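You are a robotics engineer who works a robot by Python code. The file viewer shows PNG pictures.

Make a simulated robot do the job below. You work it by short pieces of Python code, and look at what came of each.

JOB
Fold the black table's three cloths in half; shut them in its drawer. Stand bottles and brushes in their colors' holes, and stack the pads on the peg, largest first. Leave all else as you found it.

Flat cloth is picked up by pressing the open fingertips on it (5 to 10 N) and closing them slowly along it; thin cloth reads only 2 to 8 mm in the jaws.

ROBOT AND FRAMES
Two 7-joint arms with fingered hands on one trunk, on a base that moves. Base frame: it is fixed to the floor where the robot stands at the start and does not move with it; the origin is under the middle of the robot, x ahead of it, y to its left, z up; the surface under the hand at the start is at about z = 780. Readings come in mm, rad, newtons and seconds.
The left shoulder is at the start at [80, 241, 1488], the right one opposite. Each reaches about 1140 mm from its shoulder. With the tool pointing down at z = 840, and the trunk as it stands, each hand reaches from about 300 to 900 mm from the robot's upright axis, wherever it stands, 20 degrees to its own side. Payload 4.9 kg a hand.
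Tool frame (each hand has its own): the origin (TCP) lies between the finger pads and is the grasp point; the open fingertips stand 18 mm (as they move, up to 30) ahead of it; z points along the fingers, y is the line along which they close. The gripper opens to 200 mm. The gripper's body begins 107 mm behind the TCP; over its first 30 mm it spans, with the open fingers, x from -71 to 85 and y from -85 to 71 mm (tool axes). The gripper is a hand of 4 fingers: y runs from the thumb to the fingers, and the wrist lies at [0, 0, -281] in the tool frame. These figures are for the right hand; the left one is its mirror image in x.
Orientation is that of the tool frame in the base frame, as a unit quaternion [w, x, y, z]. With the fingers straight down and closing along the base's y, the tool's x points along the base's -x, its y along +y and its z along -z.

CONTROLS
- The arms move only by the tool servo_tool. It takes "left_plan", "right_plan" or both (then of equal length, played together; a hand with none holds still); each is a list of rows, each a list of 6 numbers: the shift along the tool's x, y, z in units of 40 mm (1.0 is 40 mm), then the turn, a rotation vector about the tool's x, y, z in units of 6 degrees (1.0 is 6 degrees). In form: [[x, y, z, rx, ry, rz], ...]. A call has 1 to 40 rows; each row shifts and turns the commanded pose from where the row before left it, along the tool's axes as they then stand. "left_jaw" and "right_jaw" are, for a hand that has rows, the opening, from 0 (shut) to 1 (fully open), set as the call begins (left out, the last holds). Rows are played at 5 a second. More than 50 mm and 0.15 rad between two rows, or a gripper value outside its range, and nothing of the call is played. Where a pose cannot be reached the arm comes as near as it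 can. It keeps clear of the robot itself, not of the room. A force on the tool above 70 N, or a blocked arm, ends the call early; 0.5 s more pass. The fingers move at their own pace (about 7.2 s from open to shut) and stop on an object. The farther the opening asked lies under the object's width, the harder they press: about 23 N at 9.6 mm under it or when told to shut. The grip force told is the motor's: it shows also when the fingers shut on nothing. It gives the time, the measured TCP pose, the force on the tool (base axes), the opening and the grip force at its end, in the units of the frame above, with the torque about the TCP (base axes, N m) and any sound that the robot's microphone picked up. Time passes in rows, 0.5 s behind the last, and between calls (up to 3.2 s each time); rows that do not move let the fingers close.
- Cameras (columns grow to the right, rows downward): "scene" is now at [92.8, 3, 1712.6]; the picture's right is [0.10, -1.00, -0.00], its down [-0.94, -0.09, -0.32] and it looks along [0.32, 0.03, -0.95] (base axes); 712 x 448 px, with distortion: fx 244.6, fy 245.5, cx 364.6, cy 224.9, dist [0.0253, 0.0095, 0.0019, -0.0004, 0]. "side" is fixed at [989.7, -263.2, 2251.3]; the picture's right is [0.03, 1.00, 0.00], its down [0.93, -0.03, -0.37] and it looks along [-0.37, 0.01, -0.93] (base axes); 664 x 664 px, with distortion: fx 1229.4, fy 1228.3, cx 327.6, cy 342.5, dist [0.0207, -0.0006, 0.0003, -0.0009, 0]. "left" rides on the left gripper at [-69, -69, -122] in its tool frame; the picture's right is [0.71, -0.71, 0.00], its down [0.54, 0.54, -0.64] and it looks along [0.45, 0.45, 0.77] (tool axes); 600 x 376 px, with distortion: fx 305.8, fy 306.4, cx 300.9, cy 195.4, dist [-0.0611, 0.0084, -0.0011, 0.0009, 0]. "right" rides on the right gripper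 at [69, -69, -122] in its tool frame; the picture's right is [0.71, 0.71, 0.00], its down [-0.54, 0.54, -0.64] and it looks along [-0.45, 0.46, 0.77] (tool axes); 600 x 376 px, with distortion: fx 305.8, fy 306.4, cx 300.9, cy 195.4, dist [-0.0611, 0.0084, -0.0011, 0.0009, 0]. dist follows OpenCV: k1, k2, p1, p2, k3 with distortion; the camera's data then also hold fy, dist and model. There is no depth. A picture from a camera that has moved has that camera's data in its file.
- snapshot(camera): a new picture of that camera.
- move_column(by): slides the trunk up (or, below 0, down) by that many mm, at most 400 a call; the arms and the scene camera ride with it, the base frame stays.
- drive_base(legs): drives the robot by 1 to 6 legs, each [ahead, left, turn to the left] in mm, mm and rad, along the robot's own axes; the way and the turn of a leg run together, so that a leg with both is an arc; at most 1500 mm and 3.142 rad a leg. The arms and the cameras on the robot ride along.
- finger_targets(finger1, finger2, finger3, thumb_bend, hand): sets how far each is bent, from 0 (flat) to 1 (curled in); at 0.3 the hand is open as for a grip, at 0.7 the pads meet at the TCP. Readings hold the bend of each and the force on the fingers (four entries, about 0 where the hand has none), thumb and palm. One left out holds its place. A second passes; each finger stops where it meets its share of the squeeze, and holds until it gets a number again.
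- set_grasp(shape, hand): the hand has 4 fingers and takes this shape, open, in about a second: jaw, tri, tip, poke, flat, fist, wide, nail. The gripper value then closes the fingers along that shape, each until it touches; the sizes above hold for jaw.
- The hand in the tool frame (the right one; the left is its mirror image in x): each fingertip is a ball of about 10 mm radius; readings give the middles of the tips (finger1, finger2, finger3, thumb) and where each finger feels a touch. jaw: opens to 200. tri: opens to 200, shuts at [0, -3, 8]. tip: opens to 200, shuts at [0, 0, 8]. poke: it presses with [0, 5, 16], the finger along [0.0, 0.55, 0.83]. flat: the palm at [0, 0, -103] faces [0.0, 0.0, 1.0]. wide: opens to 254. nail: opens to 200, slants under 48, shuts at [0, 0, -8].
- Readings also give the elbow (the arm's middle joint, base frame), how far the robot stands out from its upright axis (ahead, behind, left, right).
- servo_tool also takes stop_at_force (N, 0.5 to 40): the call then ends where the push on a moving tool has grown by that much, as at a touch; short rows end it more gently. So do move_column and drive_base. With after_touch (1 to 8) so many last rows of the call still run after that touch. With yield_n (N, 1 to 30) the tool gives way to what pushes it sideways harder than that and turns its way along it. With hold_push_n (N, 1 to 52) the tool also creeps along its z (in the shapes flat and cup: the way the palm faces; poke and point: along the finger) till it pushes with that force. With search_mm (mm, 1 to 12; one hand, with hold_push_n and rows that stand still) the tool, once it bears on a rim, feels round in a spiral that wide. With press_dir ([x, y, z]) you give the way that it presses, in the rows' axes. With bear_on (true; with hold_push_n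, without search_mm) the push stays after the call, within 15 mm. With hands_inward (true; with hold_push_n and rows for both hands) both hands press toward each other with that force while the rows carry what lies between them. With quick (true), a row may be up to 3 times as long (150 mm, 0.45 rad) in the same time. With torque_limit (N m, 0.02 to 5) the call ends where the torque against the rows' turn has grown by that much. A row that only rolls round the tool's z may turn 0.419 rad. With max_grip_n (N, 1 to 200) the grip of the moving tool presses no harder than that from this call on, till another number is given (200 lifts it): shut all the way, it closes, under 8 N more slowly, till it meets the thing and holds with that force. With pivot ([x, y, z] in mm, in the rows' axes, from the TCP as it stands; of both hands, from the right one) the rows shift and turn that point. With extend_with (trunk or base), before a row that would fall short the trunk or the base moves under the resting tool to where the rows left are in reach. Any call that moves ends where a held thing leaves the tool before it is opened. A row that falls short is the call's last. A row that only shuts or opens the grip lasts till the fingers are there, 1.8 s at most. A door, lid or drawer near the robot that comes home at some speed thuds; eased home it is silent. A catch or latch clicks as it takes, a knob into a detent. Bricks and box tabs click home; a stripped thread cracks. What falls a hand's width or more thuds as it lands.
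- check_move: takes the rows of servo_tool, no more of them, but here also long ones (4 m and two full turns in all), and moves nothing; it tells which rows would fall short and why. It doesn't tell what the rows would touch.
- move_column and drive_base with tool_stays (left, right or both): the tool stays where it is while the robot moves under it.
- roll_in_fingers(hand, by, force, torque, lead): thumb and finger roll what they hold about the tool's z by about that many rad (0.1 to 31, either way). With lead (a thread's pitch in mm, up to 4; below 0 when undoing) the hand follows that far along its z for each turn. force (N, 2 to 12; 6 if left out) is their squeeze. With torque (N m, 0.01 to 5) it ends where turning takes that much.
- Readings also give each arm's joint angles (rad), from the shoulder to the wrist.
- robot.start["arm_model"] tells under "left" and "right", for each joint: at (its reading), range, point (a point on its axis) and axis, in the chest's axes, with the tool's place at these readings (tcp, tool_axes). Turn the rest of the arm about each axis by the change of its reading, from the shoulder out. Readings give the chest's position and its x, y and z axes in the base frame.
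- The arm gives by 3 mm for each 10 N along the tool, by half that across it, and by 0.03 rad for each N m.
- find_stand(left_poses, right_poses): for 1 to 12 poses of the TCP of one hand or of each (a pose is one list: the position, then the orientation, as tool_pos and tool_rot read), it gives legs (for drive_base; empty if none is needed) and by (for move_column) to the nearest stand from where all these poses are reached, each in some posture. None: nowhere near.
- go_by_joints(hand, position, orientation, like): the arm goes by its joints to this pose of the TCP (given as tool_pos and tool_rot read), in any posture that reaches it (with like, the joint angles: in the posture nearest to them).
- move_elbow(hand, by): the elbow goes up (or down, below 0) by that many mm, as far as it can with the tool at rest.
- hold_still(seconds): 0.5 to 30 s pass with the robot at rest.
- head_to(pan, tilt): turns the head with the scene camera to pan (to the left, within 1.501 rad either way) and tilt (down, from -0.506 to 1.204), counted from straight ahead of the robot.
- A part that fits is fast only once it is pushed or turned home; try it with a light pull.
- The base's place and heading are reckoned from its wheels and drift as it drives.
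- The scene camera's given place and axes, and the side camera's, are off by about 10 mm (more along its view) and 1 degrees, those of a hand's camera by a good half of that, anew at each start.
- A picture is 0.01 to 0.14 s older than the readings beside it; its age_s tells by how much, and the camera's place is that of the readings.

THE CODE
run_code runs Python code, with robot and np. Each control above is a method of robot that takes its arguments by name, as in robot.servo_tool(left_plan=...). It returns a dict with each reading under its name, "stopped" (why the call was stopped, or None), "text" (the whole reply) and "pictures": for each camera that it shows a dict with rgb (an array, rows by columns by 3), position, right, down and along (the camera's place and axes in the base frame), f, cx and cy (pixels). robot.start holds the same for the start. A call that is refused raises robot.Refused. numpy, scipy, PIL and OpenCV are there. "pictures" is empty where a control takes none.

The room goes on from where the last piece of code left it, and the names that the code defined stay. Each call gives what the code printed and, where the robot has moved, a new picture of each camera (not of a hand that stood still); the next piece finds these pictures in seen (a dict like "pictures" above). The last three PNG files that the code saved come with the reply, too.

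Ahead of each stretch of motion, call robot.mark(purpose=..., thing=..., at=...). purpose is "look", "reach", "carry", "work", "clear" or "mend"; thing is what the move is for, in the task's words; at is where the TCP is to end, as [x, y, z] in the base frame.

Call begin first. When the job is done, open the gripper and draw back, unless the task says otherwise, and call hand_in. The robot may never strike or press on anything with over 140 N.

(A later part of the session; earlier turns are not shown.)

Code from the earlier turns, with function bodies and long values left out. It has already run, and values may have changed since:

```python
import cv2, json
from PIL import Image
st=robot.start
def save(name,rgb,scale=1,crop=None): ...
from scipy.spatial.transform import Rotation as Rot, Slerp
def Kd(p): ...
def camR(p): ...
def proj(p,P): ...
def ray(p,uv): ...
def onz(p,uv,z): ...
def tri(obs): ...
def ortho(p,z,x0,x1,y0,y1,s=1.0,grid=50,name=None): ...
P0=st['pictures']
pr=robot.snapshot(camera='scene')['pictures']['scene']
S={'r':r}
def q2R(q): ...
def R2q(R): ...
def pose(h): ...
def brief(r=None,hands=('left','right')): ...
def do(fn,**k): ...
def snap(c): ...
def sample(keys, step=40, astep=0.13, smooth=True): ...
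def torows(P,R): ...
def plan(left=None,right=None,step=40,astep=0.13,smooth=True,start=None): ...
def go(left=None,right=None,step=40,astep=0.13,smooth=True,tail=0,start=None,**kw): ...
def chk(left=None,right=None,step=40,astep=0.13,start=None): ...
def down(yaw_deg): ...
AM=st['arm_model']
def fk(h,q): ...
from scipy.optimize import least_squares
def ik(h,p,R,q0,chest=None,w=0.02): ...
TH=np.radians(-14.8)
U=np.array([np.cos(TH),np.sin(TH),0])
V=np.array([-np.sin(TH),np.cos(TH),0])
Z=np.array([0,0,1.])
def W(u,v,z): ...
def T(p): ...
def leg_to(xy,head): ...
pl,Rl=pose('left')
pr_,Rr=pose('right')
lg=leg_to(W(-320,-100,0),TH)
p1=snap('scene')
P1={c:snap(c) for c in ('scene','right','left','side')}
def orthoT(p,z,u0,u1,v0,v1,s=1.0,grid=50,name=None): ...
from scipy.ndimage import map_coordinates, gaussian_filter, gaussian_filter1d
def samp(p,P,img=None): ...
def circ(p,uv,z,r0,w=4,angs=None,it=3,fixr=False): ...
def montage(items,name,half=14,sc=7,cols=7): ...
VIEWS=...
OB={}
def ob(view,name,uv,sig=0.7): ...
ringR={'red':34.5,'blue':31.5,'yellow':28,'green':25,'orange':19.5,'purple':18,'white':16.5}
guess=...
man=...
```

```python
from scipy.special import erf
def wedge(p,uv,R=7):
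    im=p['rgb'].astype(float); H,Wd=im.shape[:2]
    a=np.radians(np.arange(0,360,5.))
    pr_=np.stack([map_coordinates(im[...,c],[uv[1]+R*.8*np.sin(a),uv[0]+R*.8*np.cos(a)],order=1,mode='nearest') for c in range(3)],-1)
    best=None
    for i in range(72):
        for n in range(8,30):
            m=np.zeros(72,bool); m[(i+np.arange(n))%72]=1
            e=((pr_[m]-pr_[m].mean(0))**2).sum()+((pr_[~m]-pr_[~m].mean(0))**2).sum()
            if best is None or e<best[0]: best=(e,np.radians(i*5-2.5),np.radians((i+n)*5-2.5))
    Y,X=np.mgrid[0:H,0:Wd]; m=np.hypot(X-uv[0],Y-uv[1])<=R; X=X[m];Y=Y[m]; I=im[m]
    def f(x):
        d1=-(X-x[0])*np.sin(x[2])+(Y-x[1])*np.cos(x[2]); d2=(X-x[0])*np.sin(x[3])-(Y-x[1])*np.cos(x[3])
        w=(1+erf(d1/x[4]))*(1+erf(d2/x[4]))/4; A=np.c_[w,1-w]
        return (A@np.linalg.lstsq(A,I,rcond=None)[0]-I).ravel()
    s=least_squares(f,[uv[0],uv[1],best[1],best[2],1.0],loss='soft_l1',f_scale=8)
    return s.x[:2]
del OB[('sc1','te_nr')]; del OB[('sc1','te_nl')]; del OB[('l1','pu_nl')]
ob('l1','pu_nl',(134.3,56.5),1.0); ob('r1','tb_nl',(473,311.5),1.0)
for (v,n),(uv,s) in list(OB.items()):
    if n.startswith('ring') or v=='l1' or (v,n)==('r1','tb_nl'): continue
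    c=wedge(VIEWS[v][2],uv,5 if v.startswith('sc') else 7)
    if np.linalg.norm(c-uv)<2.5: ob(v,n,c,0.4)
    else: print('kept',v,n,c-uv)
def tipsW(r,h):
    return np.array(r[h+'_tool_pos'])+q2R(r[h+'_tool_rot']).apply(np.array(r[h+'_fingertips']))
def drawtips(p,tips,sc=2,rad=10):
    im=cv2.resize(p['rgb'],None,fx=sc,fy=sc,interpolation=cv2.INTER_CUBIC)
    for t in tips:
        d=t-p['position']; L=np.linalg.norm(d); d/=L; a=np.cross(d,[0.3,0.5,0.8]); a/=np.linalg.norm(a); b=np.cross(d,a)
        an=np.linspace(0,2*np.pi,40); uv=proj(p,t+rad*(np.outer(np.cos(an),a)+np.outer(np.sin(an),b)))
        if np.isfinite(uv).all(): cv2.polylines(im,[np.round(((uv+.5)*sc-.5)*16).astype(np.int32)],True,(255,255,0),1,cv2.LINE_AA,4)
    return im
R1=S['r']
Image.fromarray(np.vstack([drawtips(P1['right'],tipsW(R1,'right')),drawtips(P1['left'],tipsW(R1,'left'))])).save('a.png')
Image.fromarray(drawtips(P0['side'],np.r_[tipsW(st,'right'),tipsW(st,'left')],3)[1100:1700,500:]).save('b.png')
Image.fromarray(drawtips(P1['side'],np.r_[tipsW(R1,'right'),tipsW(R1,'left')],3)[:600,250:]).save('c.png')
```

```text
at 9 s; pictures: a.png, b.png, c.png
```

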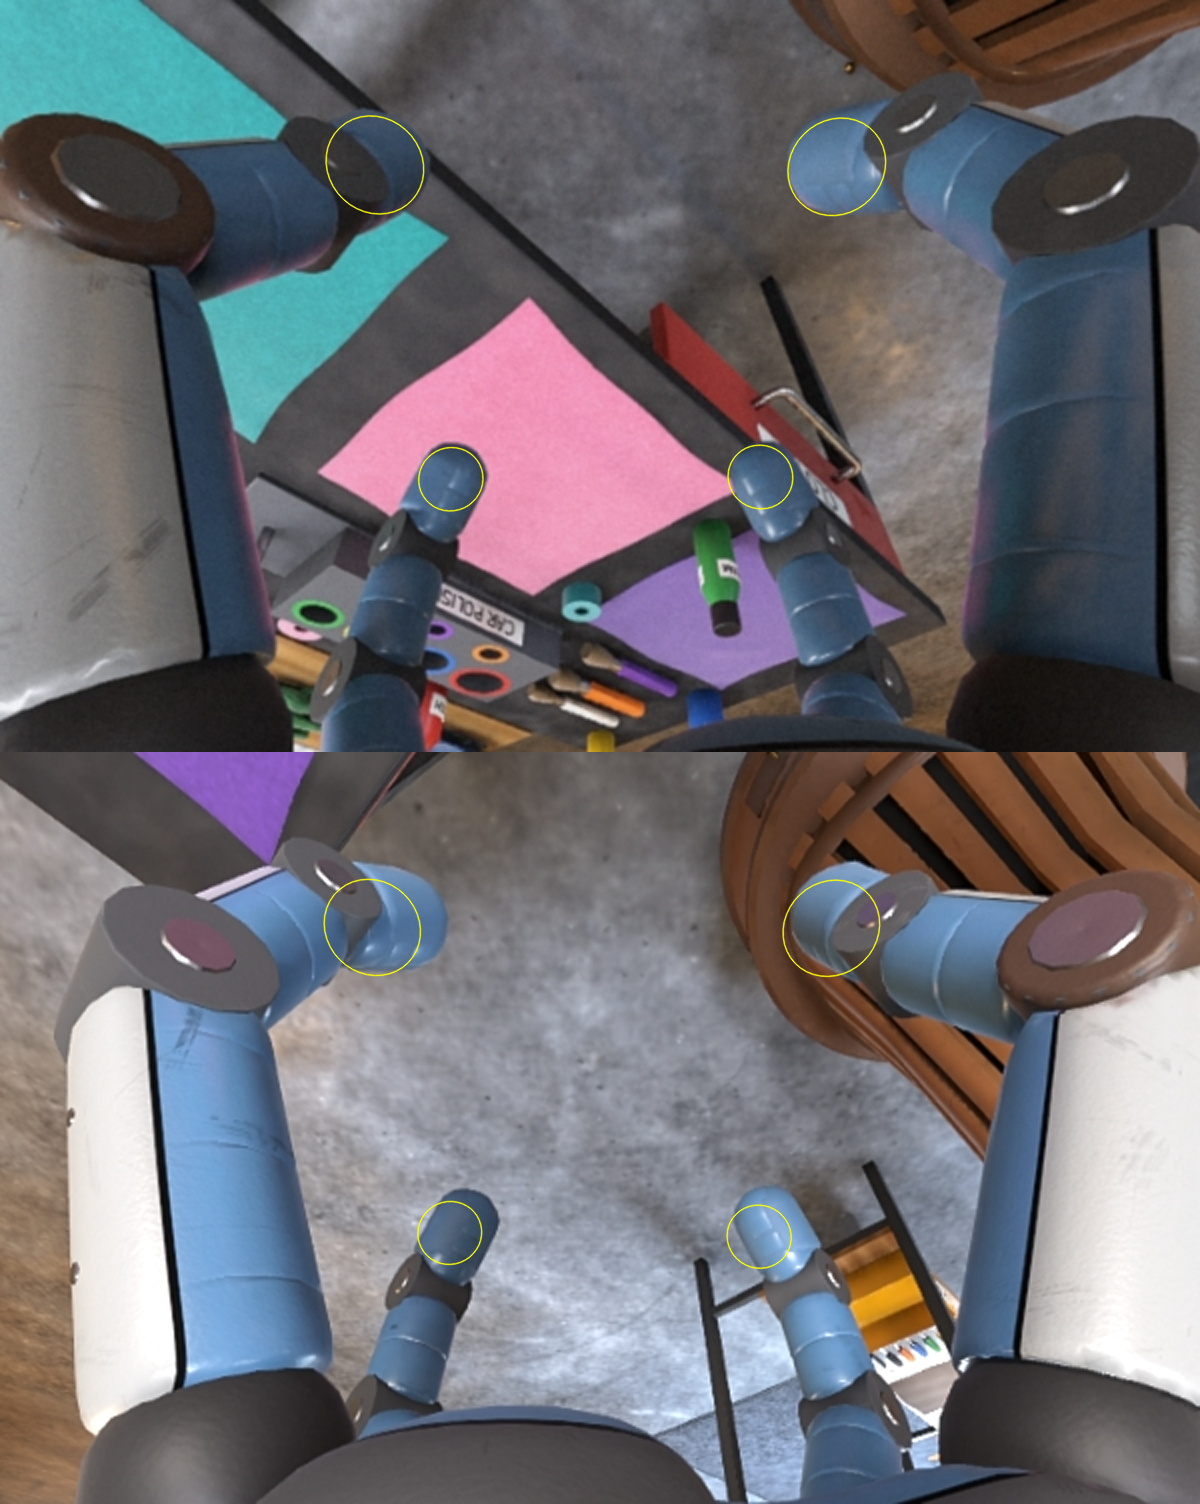

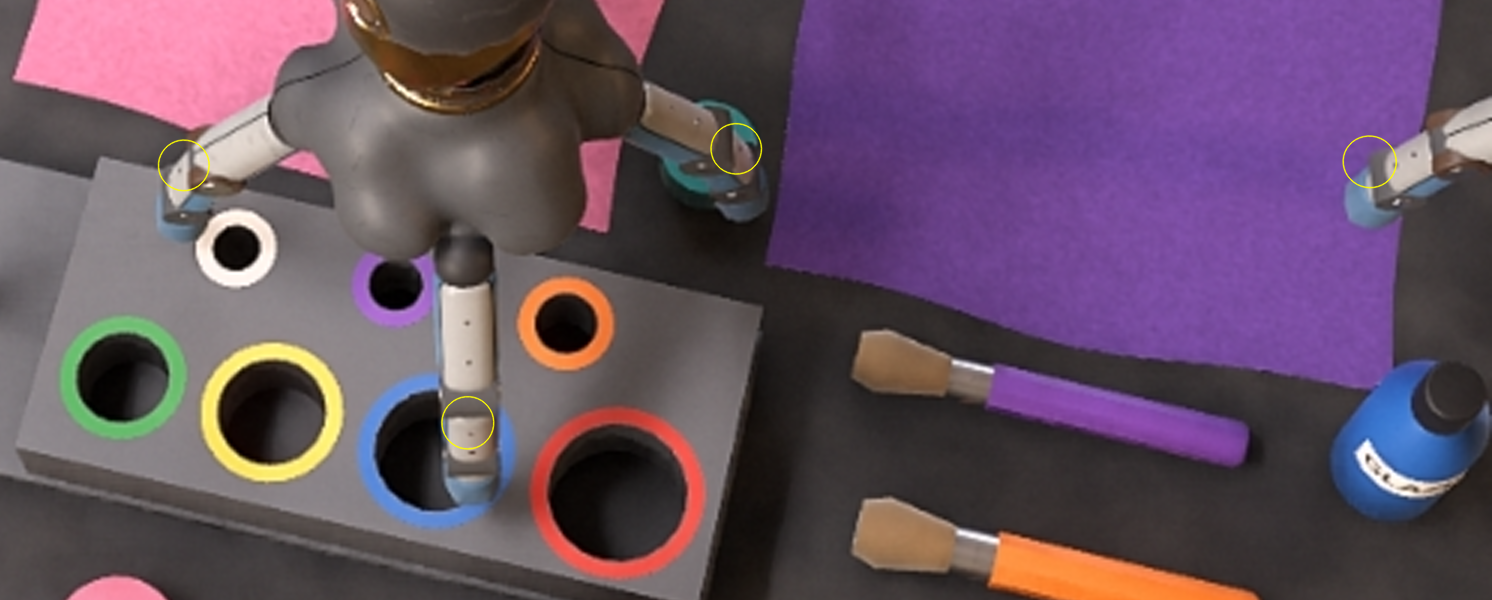

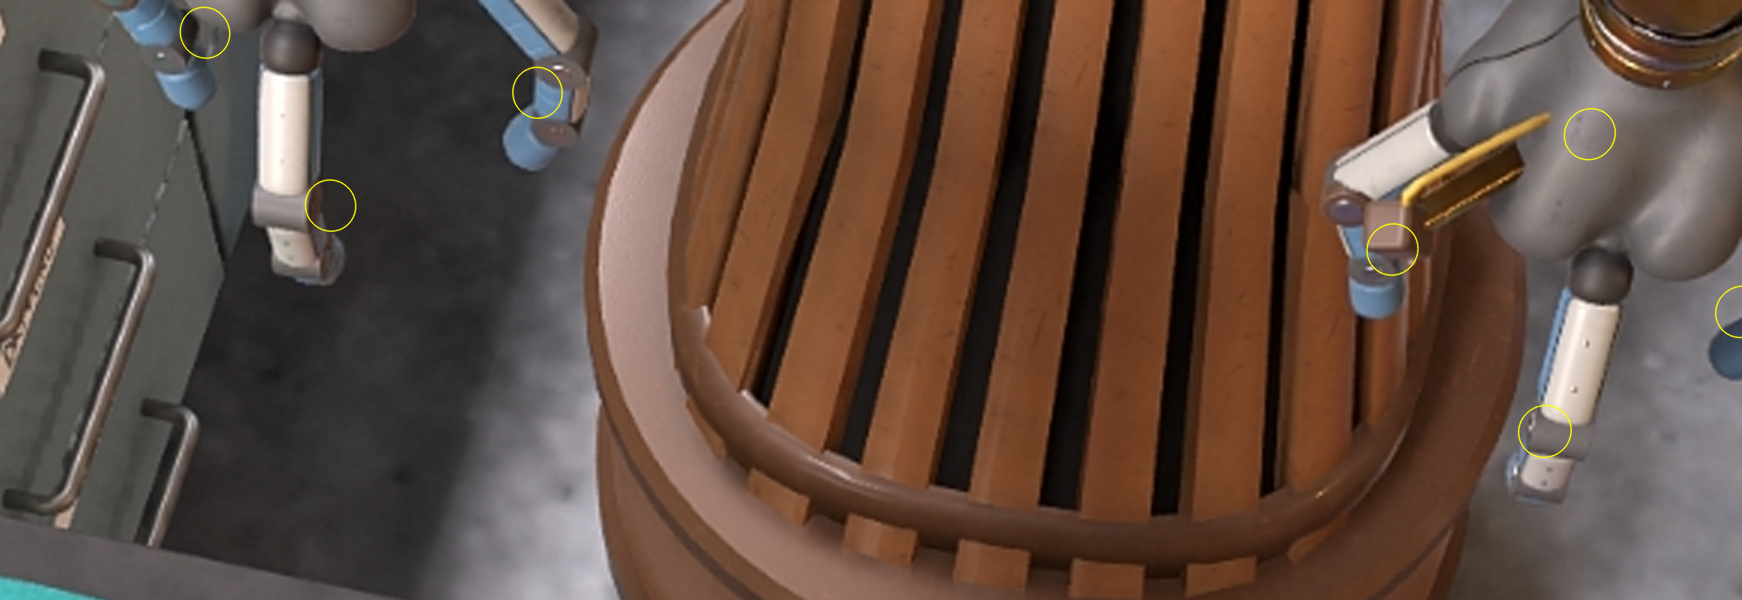

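```python
KN=[]  # known points: (view, stand, point as told, uv, sigma)
def kn_near(view,stand,tips,uvs,sig):
    pp=proj(VIEWS[view][2],tips)
    for uv in uvs:
        i=np.nanargmin(np.linalg.norm(pp+([0,18] if view.startswith('side') else [0,0])-uv,axis=1)); KN.append((view,stand,tips[i],np.array(uv,float),sig))
kn_near('side1',0,np.r_[tipsW(st,'right'),tipsW(st,'left')],[(226.7,438.3),(413.3,432),(323.3,526.3),(623.3,434)],0.8)
kn_near('side1',1,np.r_[tipsW(R1,'right'),tipsW(R1,'left')],[(145.7,27.7),(259.3,47.7),(541.7,97.3),(661.3,117.3),(594.3,158.3)],0.8)
h2=lambda L:[((x+.5)/2-.5,(y+.5)/2-.5) for x,y in L]
kn_near('r1',1,tipsW(R1,'right'),h2([(380,160),(835,165),(453,476),(762,474)]),1.5)
kn_near('l1',1,tipsW(R1,'left'),h2([(399,163),(838,160),(466,469),(766,468)]),1.5)
ob('r1','h_r',(391.3,195.8),1.5); ob('r1','h_l',(428.3,233.3),1.5); ob('r1','p_r',(377.1,202.1),1); ob('r1','p_l',(416.6,238.8),1)
ob('sc1','h_r',(348.1,264.1),1); ob('sc1','h_l',(313.8,263.6),1); ob('sc1','p_r',(349.1,256.4),.7); ob('sc1','p_l',(315.2,256.1),.7)
ob('r1','d_br',(330.8,150.5),1)
CAL={c:np.zeros(6) for c in ('scene','side','left','right')}; STAND={0:np.zeros(3),1:np.zeros(3)}; PT={}; ZP={'cloth':782.,'ring':825.}
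def s2w(k,P,vec=False,ST=None):
    s=(ST or STAND)[k]; R=Rot.from_euler('z',s[2]/1000).as_matrix()
    return np.array(P,float)@R.T+(0 if vec else np.array([s[0],s[1],0]))
def w2s(k,P,vec=False):
    s=STAND[k]; R=Rot.from_euler('z',s[2]/1000).as_matrix()
    return (np.array(P,float)-(0 if vec else np.array([s[0],s[1],0])))@R
def fix(c,k,p,CA=None,ST=None):
    d=(CA or CAL)[c]; R=camR(p); q=dict(p)
    pos=p['position']+d[:3]@R; R2=Rot.from_rotvec(d[3:]/1000).as_matrix()@R
    if k is not None: pos=s2w(k,pos,ST=ST); R2=s2w(k,R2,True,ST)
    q['position']=pos; q['right'],q['down'],q['along']=R2
    return q
def FV(v): return fix(*VIEWS[v])
def grp(n):
    if n.startswith('ring'): return 'ring'
    if n[:3] in('pu_','pi_','te_','tb_'): return 'cloth'
ZPRIOR={'cloth':(782,8)}
def BA(verbose=True):
    names=sorted({n for v,n in OB}); cams=list(CAL); sts=[k for k in STAND if k!=0]; zs=list(ZP)
    for n in names:
        if n not in PT:
            o=[(FV(v),uv) for (v,m),(uv,s) in OB.items() if m==n]
            PT[n]=tri(o)[0] if len(o)>1 else onz(o[0][0],o[0][1],ZP.get(grp(n),760))[0]
    x0=np.r_[np.concatenate([CAL[c] for c in cams]),np.concatenate([STAND[k] for k in sts]),[ZP[z] for z in zs],np.concatenate([PT[n] for n in names])]
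    byv={}
    for (v,n),(uv,s) in OB.items(): byv.setdefault(v,[]).append((names.index(n),uv,s,n))
    kv={}
    for v,k,P,uv,s in KN: kv.setdefault(v,[]).append((k,P,uv,s))
    P_init=np.array([PT[n] for n in names])
    def un(x):
        CA={c:x[6*i:6*i+6] for i,c in enumerate(cams)}; o=6*len(cams)
        ST={k:x[o+3*i:o+3*i+3] for i,k in enumerate(sts)}; ST[0]=np.zeros(3); o+=3*len(sts)
        ZZ=dict(zip(zs,x[o:o+len(zs)])); return CA,ST,ZZ,x[o+len(zs):].reshape(-1,3)
    def f(x,rep=False):
        CA,ST,ZZ,P=un(x); res=[]
        for v in set(byv)|set(kv):
            q=fix(*VIEWS[v],CA,ST)
            if v in byv:
                L=byv[v]; e=np.nan_to_num(proj(q,P[[a[0] for a in L]])-np.array([a[1] for a in L]),nan=100)
                res.append((e/np.array([a[2] for a in L])[:,None]).ravel())
                if rep: print(v,'rms %.2f'%np.sqrt((e**2).mean()),[(a[3],e[i].round(1).tolist()) for i,a in enumerate(L) if np.abs(e[i]).max()>max(1.3,2*a[2])])
            if v in kv:
                L=kv[v]; e=np.nan_to_num(proj(q,np.array([s2w(a[0],a[1],ST=ST) for a in L]))-np.array([a[2] for a in L]),nan=100)
                res.append((e/np.array([a[3] for a in L])[:,None]).ravel())
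                if rep: print(v,'known rms %.2f'%np.sqrt((e**2).mean()))
        for c in cams:
            s=np.array([8,8,12,14,14,14.])*(0.55 if c in('left','right') else 1); res.append(CA[c]/s)
        for k in sts: res.append(ST[k]/np.array([20,20,30.]))
        res.append([(P[i,2]-ZZ[grp(n)])/(0.3 if grp(n)=='ring' else 1.0) for i,n in enumerate(names) if grp(n) in ZZ])
        res.append([(ZZ[g]-m)/s for g,(m,s) in ZPRIOR.items()])
        res.append(((P-P_init)/500).ravel())
        return np.concatenate(res)
    s=least_squares(f,x0,loss='soft_l1',f_scale=2,max_nfev=40)
    CA,ST,ZZ,P=un(s.x); CAL.update(CA); STAND.update(ST); ZP.update(ZZ); PT.update(dict(zip(names,P)))
    if verbose:
        f(s.x,True); print(CAL); print(STAND); print(ZP)
BA()
for n in sorted(PT): print(n,T(PT[n]))
```

```text
l0 rms 0.15 []
sc1 rms 0.30 []
side1 rms 0.11 []
side1 known rms 1.02
l1 rms 0.41 []
l1 known rms 1.26
sc0 rms 0.21 []
r1 rms 0.31 []
r1 known rms 1.25
r0 rms 0.08 []
{'scene': array([ 0.3,  0.1, -5.4,  7.8,  3.5,  9.9]), 'side': array([ 5.5, -9.4,  4.5, -6.4,  3.7, -9.4]), 'left': array([-5. ,  3.9, -5.3,  6.2, -5.6, -9.3]), 'right': array([-0.3,  0.3, -1.1,  3.6, -0.5, -6. ])}
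{0: array([0., 0., 0.]), 1: array([ 2.2, -1.6, -5. ])}
{'cloth': np.float64(781.3799896172447), 'ring': np.float64(829.8059021907319)}
d_br [ 221.8 -227.   760.7]
h_l [238.6 141.3 669.2]
h_r [234.3 -19.7 677. ]
p_l [269.6 138.2 670.9]
p_r [267.3 -22.7 674.4]
pi_fl [550.6 -59.7 781.4]
pi_fr [ 538.1 -319.5  780.8]
pi_nl [288.  -43.4 781.4]
pi_nr [ 275.6 -303.7  781.3]
pl_fr [ 699.2 -361.9  765.9]
pl_nr [ 574.7 -354.5  787.3]
pu_fr [550.3   7.  781.3]
pu_nl [285.9 269.  781.9]
pu_nr [286.8   9.2 781.4]
ring_blue [ 667.8 -104.9  829.8]
ring_green [ 665.7 -232.8  829.7]
ring_orange [606.6 -66.  829.8]
ring_purple [ 605.5 -135.8  829.9]
ring_red [669.  -32.  829.8]
ring_white [ 604.5 -201.6  829.9]
ring_yellow [ 666.7 -171.6  829.8]
tb_nl [265.4 333.8 779.4]
te_fl [ 540.9 -374.9  782.9]
te_nl [ 278.4 -368.   781.6]
te_nr [ 275.1 -628.5  781.4]
at 9 s; pictures: none, as the robot has not moved
```

```python
TH=np.radians(-15.75)
U=np.array([np.cos(TH),np.sin(TH),0]); V=np.array([-np.sin(TH),np.cos(TH),0])
K=1
def B(u,v,z): return w2s(K,W(u,v,z))          # table coordinates -> told base frame
def Bv(u,v,z): return w2s(K,W(u,v,z),True)
def TT(p): return T(s2w(K,p))
def Rc(h,a,c):
    a=np.array(a,float); a/=np.linalg.norm(a); c=np.array(c,float); c=c-a*(c@a); c/=np.linalg.norm(c); b=np.cross(a,c)
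    x,y=((c+b),(b-c)) if h=='right' else ((b-c),(-c-b))
    return Rot.from_matrix(np.c_[x/2**.5,y/2**.5,a])
def onu(p,uv,u):
    D=ray(p,uv); t=(u-p['position']@U)/(D@U); return T(p['position']+D*t[:,None])
for n in sorted(PT): print(n,T(PT[n]))
print('robot',TT(S['r']['robot x, y, heading'][:2]+[0]),'L',TT(pose('left')[0]),'R',TT(pose('right')[0]))
print('front',onu(FV('r1'),[(330.8,150.5),(437,251)],268),onu(FV('sc1'),[(290,259.5)],268))
print('bench corner',T(tri([(FV('sc1'),(506,249))])[0]) if 0 else T(onz(FV('sc1'),[(506,249),(585,440)],900)),T(onz(FV('side1'),[(0,70),(25,0)],900)))
for z in (850,880,920,950): print(z,T(onz(FV('sc1'),[(506,249),(585,440)],z))[:,:2].ravel(),T(onz(FV('side1'),[(0,70),(25,0)],z))[:,:2].ravel())
save('a.png',P1['scene']['rgb'],4,(440,170,712,448))
inc=np.radians(50); aH=Bv(np.cos(inc),0,-np.sin(inc)); RH=Rc('left',aH,Bv(0,1,0))
q0=np.array(S['r']['left_joint angles'])
np.set_printoptions(precision=2)
for tgt in [(110,130,1000),(120,90,900),(177,80,741),(235,80,672),(110,80,672),(-15,80,672)]:
    q,e,ea,pts=ik('left',B(*tgt),RH,[0.8,0.3,-1.0,1.9,0.6,-1.2,-0.5]); print(tgt,q,round(e,1),round(ea,1),'elbow',TT(pts[3]),'wrist',TT(pts[5]))
q,e,ea,pts=ik('left',B(120,90,900),RH,[0.8,0.3,-1.0,1.9,0.6,-1.2,-0.5])
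cp,cR=np.array(S['r']['chest position']),np.array(S['r']['chest axes']).T
for s in np.linspace(0,1,9):
    a,b,pts=fk('left',q0+(q-q0)*s); print(s,TT(cR@a+cp),TT(cR@pts[3]+cp))
np.set_printoptions(precision=1)
```

```text
d_br [ 225.6 -223.3  760.7]
h_l [236.2 145.2 669.2]
h_r [234.6 -15.8 677. ]
p_l [267.3 142.6 670.9]
p_r [267.6 -18.3 674.4]
pi_fl [551.5 -50.6 781.4]
pi_fr [ 543.3 -310.5  780.8]
pi_nl [288.7 -38.6 781.4]
pi_nr [ 280.6 -299.1  781.3]
pl_fr [ 705.1 -350.3  765.9]
pl_nr [ 580.5 -344.9  787.3]
pu_fr [550.1  16.1 781.3]
pu_nl [281.4 273.7 781.9]
pu_nr [286.6  14.  781.4]
ring_blue [669.5 -93.8 829.8]
ring_green [ 669.5 -221.8  829.7]
ring_orange [607.6 -55.9 829.8]
ring_purple [ 607.7 -125.7  829.9]
ring_red [669.5 -20.9 829.8]
ring_white [ 607.7 -191.6  829.9]
ring_yellow [ 669.4 -160.5  829.8]
tb_nl [259.9 338.1 779.4]
te_fl [ 547.1 -365.9  782.9]
te_nl [ 284.5 -363.3  781.6]
te_nr [ 285.5 -623.8  781.4]
robot [-320.7 -107.5    0. ] L [ 149.4  136.2 1010. ] R [ 162.6 -351.9 1011.5]
front [[ 268.  -157.3  637.2]
 [ 268.   280.7  624.2]] [[268.  273.4 628.4]]
bench corner [[ 224.3 -624.5  900. ]
 [-301.  -665.8  900. ]] [[ 202.3 -625.6  900. ]
 [  89.  -629.8  900. ]]
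850 [ 250.5 -655.5 -306.3 -699.2] [ 172.3 -649.5   54.8 -653.8]
880 [ 234.7 -636.9 -303.1 -679.2] [ 190.3 -635.2   75.3 -639.4]
920 [ 213.8 -612.2 -298.9 -652.5] [ 214.3 -616.1  102.7 -620.2]
950 [ 198.1 -593.6 -295.7 -632.4] [ 232.3 -601.8  123.2 -605.8]
(110, 130, 1000) [ 1.32  1.22 -2.52  2.55 -0.12 -1.39 -0.77] 6.3 0.1 elbow [-134.61  527.99 1305.26] wrist [ -67.38  129.93 1209.43]
(120, 90, 900) [-0.   -0.61 -0.13  2.32 -0.13 -1.01 -2.27] 0.0 0.0 elbow [-473.63  123.77 1099.34] wrist [ -60.37   90.16 1115.04]
(177, 80, 741) [ 0.07 -0.44 -0.18  1.84 -0.15 -0.7  -2.25] 0.0 0.0 elbow [-402.05  111.55 1066.6 ] wrist [ -3.36  80.14 956.05]
(235, 80, 672) [ 0.27 -0.28 -0.32  1.54 -0.13 -0.58 -2.29] 0.0 0.0 elbow [-327.53   97.28 1047.68] wrist [ 54.65  80.13 887.05]
(110, 80, 672) [-0.12 -0.51 -0.08  1.7  -0.28 -0.51 -2.01] 0.0 0.0 elbow [-432.39  147.02 1078.41] wrist [-70.36  80.14 887.06]
(-15, 80, 672) [-0.22 -0.74 -0.1   1.78 -0.57 -0.41 -1.67] 0.0 0.0 elbow [-515.76  182.62 1129.95] wrist [-195.34   80.14  887.08]
0.0 [ 146.64  137.28 1011.73] [ -77.99 -210.25 1256.92]
0.125 [ 224.68  271.58 1079.83] [ -49.92 -135.89 1190.3 ]
0.25 [ 273.26  359.11 1156.32] [ -49.03  -54.85 1133.83]
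0.375 [ 305.4   394.55 1208.7 ] [ -76.25   23.77 1089.09]
0.5 [ 324.88  387.25 1213.51] [-129.65   91.16 1057.75]
0.625 [ 323.97  350.32 1164.49] [-204.48  139.47 1041.6 ]
0.75 [ 290.38  290.56 1075.16] [-293.32  162.65 1042.35]
0.875 [218.82 205.65 974.95] [-386.62  157.36 1061.36]
1.0 [120.05  89.99 899.99] [-473.63  123.77 1099.34]
at 9 s; pictures: a.png
```

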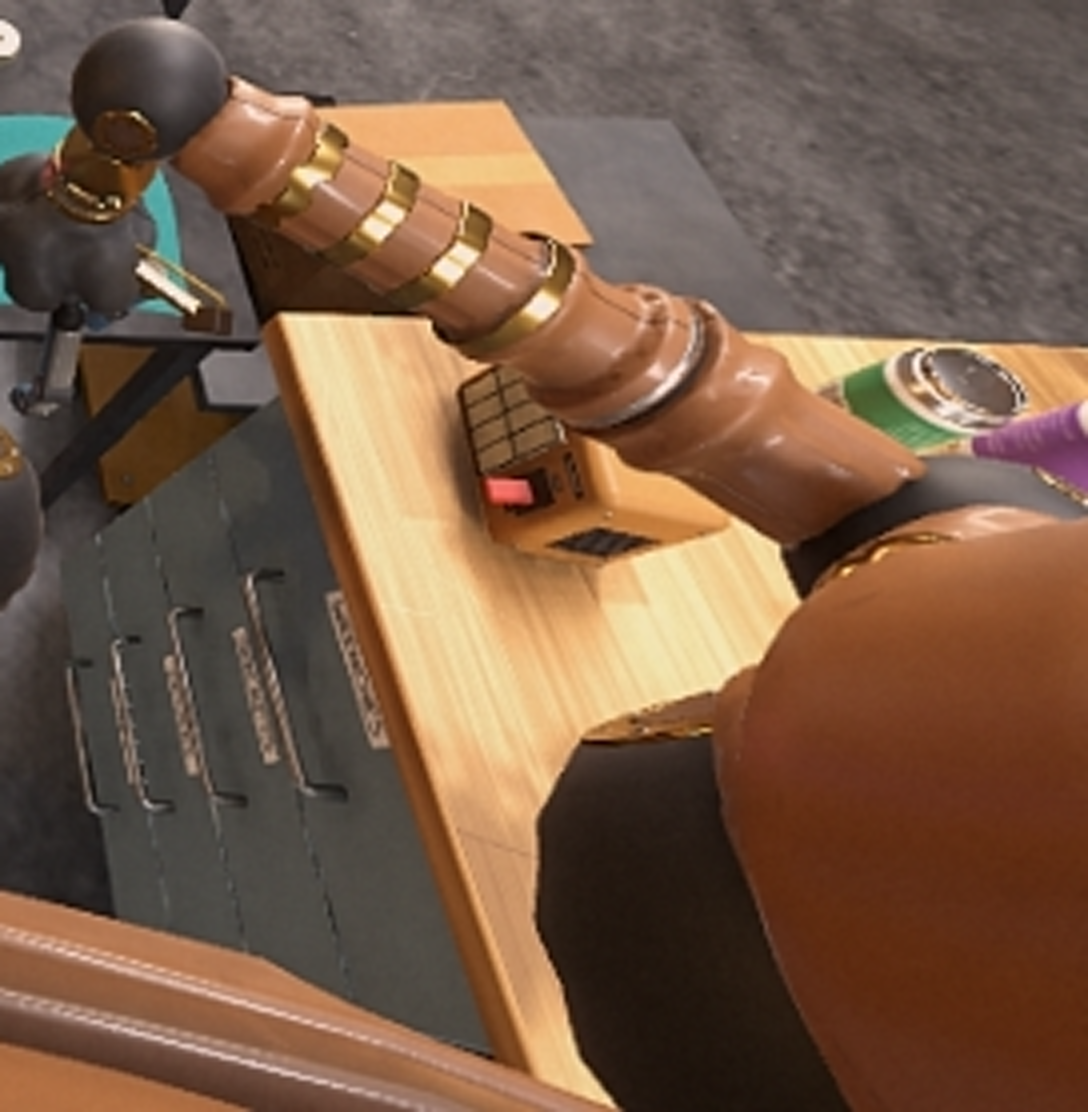

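```python
def ike(h,p,R,elb,q0,chest=None):
    cp,cR=chest if chest else (np.array(S['r']['chest position']),np.array(S['r']['chest axes']).T)
    pl=cR.T@(np.array(p)-cp); Rl=cR.T@R.as_matrix(); rg=np.array(AM[h]['range']); el=cR.T@(np.array(elb)-cp)
    def f(q):
        a,b,pts=fk(h,q); return np.r_[(a-pl)/10,Rot.from_matrix(b@Rl.T).as_rotvec()*30,(pts[3]-el)/1000]
    s=least_squares(f,np.clip(q0,rg[:,0]+.1,rg[:,1]-.1),bounds=(rg[:,0]+.05,rg[:,1]-.05))
    a,b,pts=fk(h,s.x)
    return s.x,np.linalg.norm(a-pl),pts@cR.T+cp
tgt=B(130,120,900)
q,e,pts=ike('left',tgt,RH,B(-200,420,1130),[1.3,0.6,-1.8,2.0,0.3,-1.2,-1.0]); print(np.round(q,2).tolist(),e,TT(pts[3]))
robot.mark(purpose="reach",thing="drawer handle",at=B(235,80,672).tolist())
try:
    do('go_by_joints',hand='left',position=tgt.tolist(),orientation=R2q(RH),like=q.tolist()); brief()
except robot.Refused as ex: print('refused',ex)
```

```text
[1.47, 0.99, -2.52, 2.31, -0.13, -1.24, -1.01] 12.169266776335542 [-199.8  487.1 1215. ]
refused it found no way there; nothing moved
at 9 s; pictures: scene, side
```

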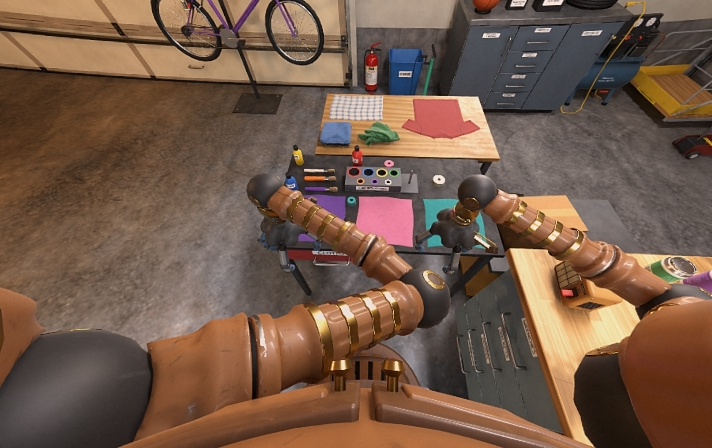

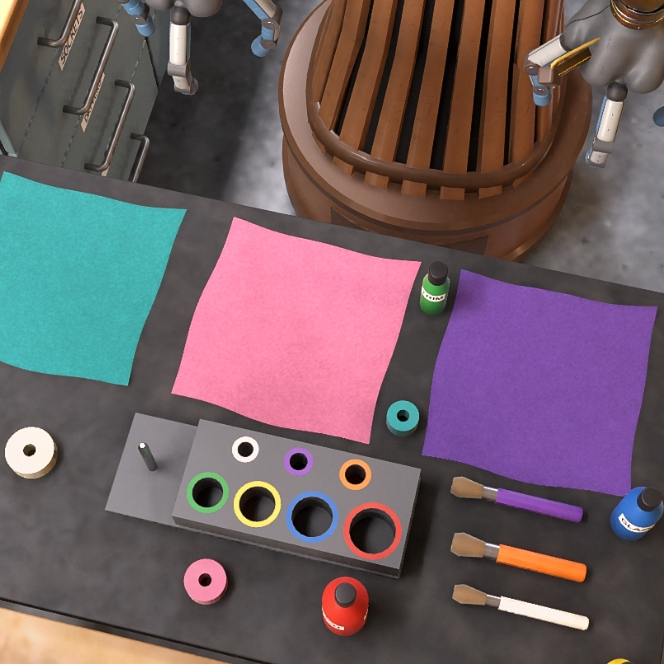

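```python
RH=Rc('left',aH,Bv(1,0,1))
RH2=Rc('left',aH,Bv(0,1,0))
def chk(left=None,right=None,start=None):
    pl=plan(left,right,400,1.0,False,start)
    return robot.check_move(**pl)['text']
for RR in (RH,RH2):
    print(chk(left=[(B(177,80,741),RR),(B(235,80,672),RR),(B(-25,80,672),RR)]))
for tgt in [(130,120,900),(177,80,741),(235,80,672),(-15,80,672)]:
    for el in (B(-200,420,1130),B(-300,130,1050),B(-100,-200,1150)):
        q,e,pts=ike('left',B(*tgt),RH,el,[1.0,0.3,-1.0,2.0,0.3,-1.2,-1.0] if TT(el)[1]>0 else q0); print(tgt,np.round(q,2).tolist(),round(e),TT(pts[3]))
```

```text
left hand would fall short: row 2 (row 2: joint 3 at its end (1 is at the shoulder); short by 205.0 mm and 0.07 rad; another posture of the arm reaches the last pose; with extend_with the robot looks for a place from which the rows are in reach)
left fingertips at the last pose, as now bent (base frame): [[50.0, 121.0, 697.0], [-23.0, 141.0, 634.0], [-49.0, 45.0, 634.0], [24.0, 25.0, 698.0]]
left hand would fall short: row 4 (row 4: joint 3 at its end (1 is at the shoulder); short by 206.0 mm and 0.0 rad; another posture of the arm reaches the last pose; with extend_with the robot looks for a place from which the rows are in reach)
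left fingertips at the last pose, as now bent (base frame): [[-23.0, 141.0, 634.0], [-49.0, 45.0, 634.0], [24.0, 25.0, 698.0], [50.0, 121.0, 697.0]]
(130, 120, 900) [1.47, 0.99, -2.52, 2.31, -0.13, -1.24, -2.58] 12 [-199.6  487.1 1215. ]
(130, 120, 900) [1.47, 0.99, -2.52, 2.31, -0.13, -1.24, -2.58] 12 [-200.7  486.8 1214.3]
(130, 120, 900) [-1.67, 0.99, 2.52, 2.31, 0.1, -1.15, 1.13] 12 [-250.9 -222.  1215. ]
(177, 80, 741) [1.32, 0.76, -2.52, 1.83, -0.28, -1.03, -2.45] 8 [-163.8  407.7 1142.5]
(177, 80, 741) [1.33, 0.76, -2.52, 1.83, -0.28, -1.02, -2.45] 8 [-164.8  407.4 1142.1]
(177, 80, 741) [-1.82, 0.77, 2.52, 1.83, 0.18, -0.75, 1.29] 8 [-287.5 -149.9 1142.7]
(235, 80, 672) [1.29, 0.62, -2.39, 1.54, -0.33, -0.83, -2.5] 0 [-163.   356.  1107.6]
(235, 80, 672) [1.77, 0.41, -2.46, 1.54, -0.33, -0.71, -2.95] 0 [-257.4  286.7 1066. ]
(235, 80, 672) [-1.24, 0.89, 2.51, 1.54, 0.34, -0.74, 0.6] 0 [-112.5 -161.9 1179.8]
(-15, 80, 672) [-1.75, -0.77, 0.14, 1.78, -0.67, -1.16, -1.98] 0 [-201.2  410.6 1137.7]
(-15, 80, 672) [-0.44, -0.73, -0.06, 1.78, -0.71, -0.51, -2.95] 0 [-494.5  238.7 1126.8]
(-15, 80, 672) [-1.82, 0.82, 2.52, 1.77, -0.29, -0.78, 1.61] 116 [-291.9 -168.4 1159.3]
at 9 s; pictures: scene, side
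```

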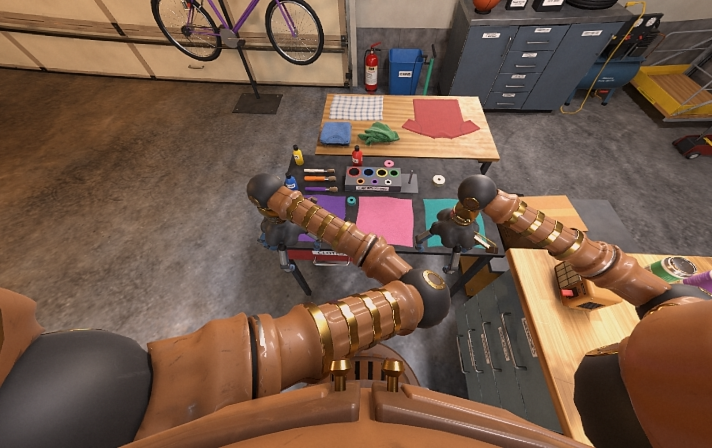

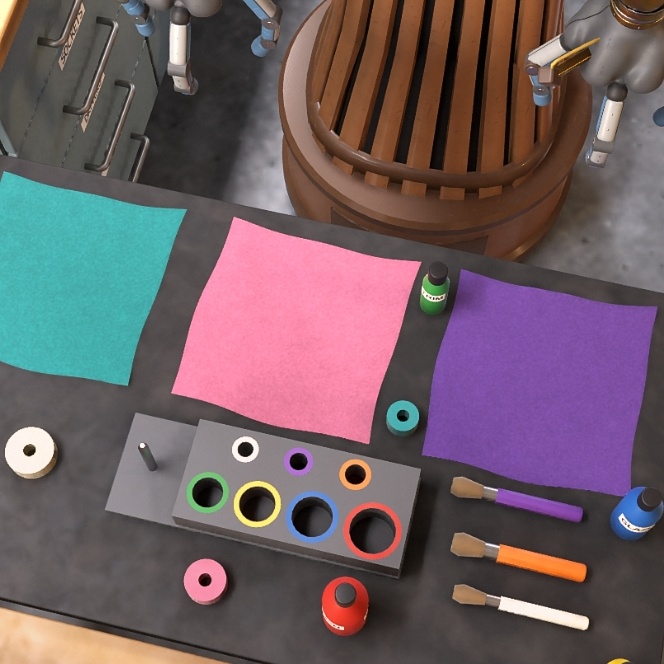

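```python
RHb=Rc('left',aH,Bv(-1,0,-1))
done=False
for tg,RR,nm in [((130,120,900),RH2,'left'),((150,110,850),RH2,'left'),((130,120,900),RHb,'back'),((150,110,850),RHb,'back')]:
    q,e,pts=ike('left',B(*tg),RR,B(-450,170,1090),[0,-0.6,-0.1,2.3,-0.1,-1.0,-2.27 if nm=='left' else -0.7]); print(tg,nm,np.round(q,2).tolist(),round(e),TT(pts[3]))
    try:
        do('go_by_joints',hand='left',position=B(*tg).tolist(),orientation=R2q(RR),like=q.tolist()); brief(); done=True; RH=RR; break
    except robot.Refused as ex: print('refused',ex)
```

```text
(130, 120, 900) left [-0.19, -0.59, 0.05, 2.31, -0.07, -1.03, -2.21] 0 [-461.6  171.3 1094.3]
t 18.0 stopped: None base [-340.0, -16.5, -0.24] chest z 1488.2
  left pos [154.9, 82.5, 899.7] q [-0.088, 0.812, -0.472, 0.331] F [-0.4, 3.3, 0.6] open 120.1 grip 0.0 ff [0.0, 0.1, 0.1, 0.0, 0.0, 0.1]
     joints [-0.187, -0.597, 0.044, 2.314, -0.073, -1.023, -2.206] elbow [-404.0, 290.0, 1095.0]
  right pos [60.6, -380.8, 1011.5] q [-0.001, 0.121, 0.993, 0.001] F [-1.1, -0.5, 1.2] open 119.8 grip 0.2 ff [0.1, 0.1, 0.0, 0.1, 0.1, 0.0]
     joints [1.269, 1.016, -1.82, 2.262, 0.99, -1.745, -0.557] elbow [-259.0, -641.0, 1244.0]
at 18 s; pictures: scene, left, side
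```

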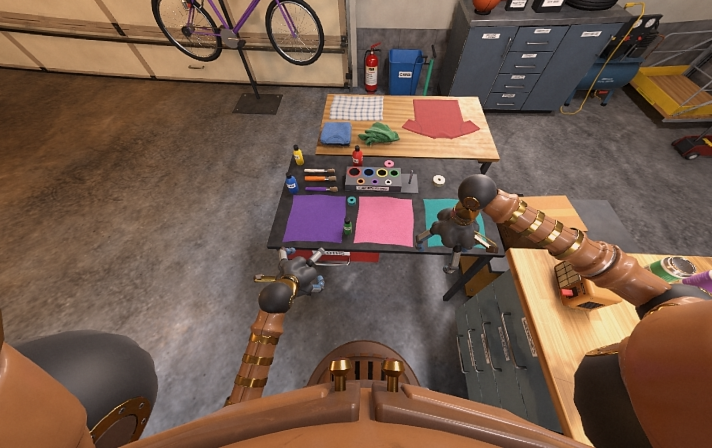

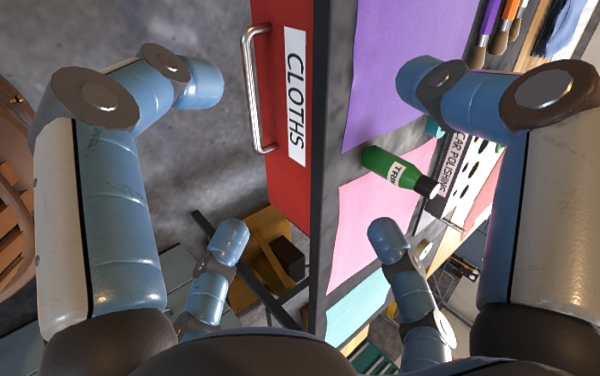

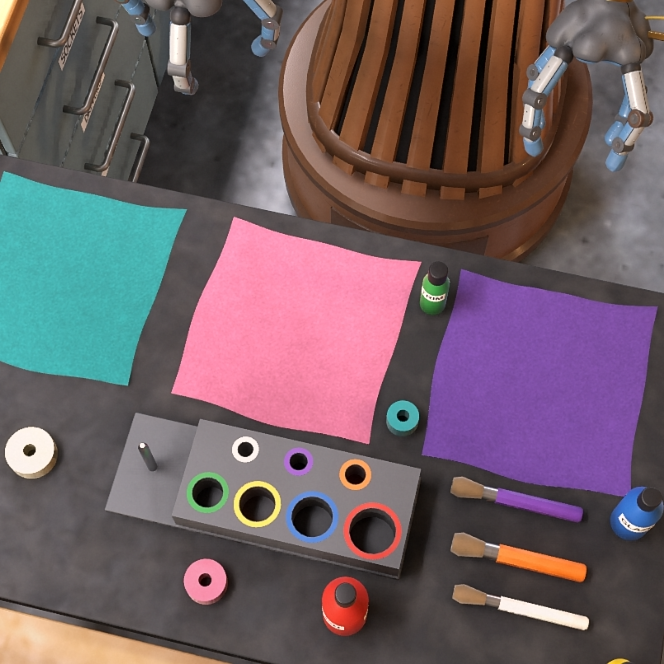

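```python
P2={c:snap(c) for c in ('scene','left','side')}; R2=S['r']
VIEWS['l2']=('left',1,P2['left']); VIEWS['sc2']=('scene',1,P2['scene'])
def auto(v,names,R=7,maxd=5):
    for n in names:
        uv=proj(FV(v),PT[n])[0]; c=wedge(VIEWS[v][2],uv,R); c=wedge(VIEWS[v][2],c,R)
        print(v,n,uv,c)
        if np.linalg.norm(c-uv)<maxd: ob(v,n,c,0.4)
auto('l2',['pu_nr','pi_nl','pi_nr','te_nl'])
auto('sc2',['pu_nl','pu_fr','pi_nl','pi_nr','pi_fl','pi_fr','te_fl','tb_nl'],5)
montage([(v+' '+n,VIEWS[v][2],uv) for (v,n),(uv,s) in OB.items() if v in('l2','sc2')],'c.png')
save('a.png',P2['left']['rgb'],5,(220,0,470,260))
save('b.png',P2['scene']['rgb'],8,(260,135,460,275))
```

```text
l2 pu_nr [338.  153.2] [415.7   8.2]
l2 pi_nl [336.2 186.1] [338.3 187. ]
l2 pi_nr [323.2 295.8] [325.2 295.6]
l2 te_nl [323.2 312. ] [325.3 311.2]
sc2 pu_nl [281.8 242. ] [281.7 241.7]
sc2 pu_fr [345.4 195.8] [345.4 195.7]
sc2 pi_nl [353.  242.9] [352.9 242.7]
sc2 pi_nr [412.7 246.6] [412.6 246.6]
sc2 pi_fl [358.8 196. ] [358.5 196. ]
sc2 pi_fr [411.4 199. ] [411.8 199. ]
sc2 te_fl [422.7 198.4] [422.6 198.4]
sc2 tb_nl [266.1 246.2] [266.9 248. ]
at 18 s; pictures: c.png, a.png, b.png
```

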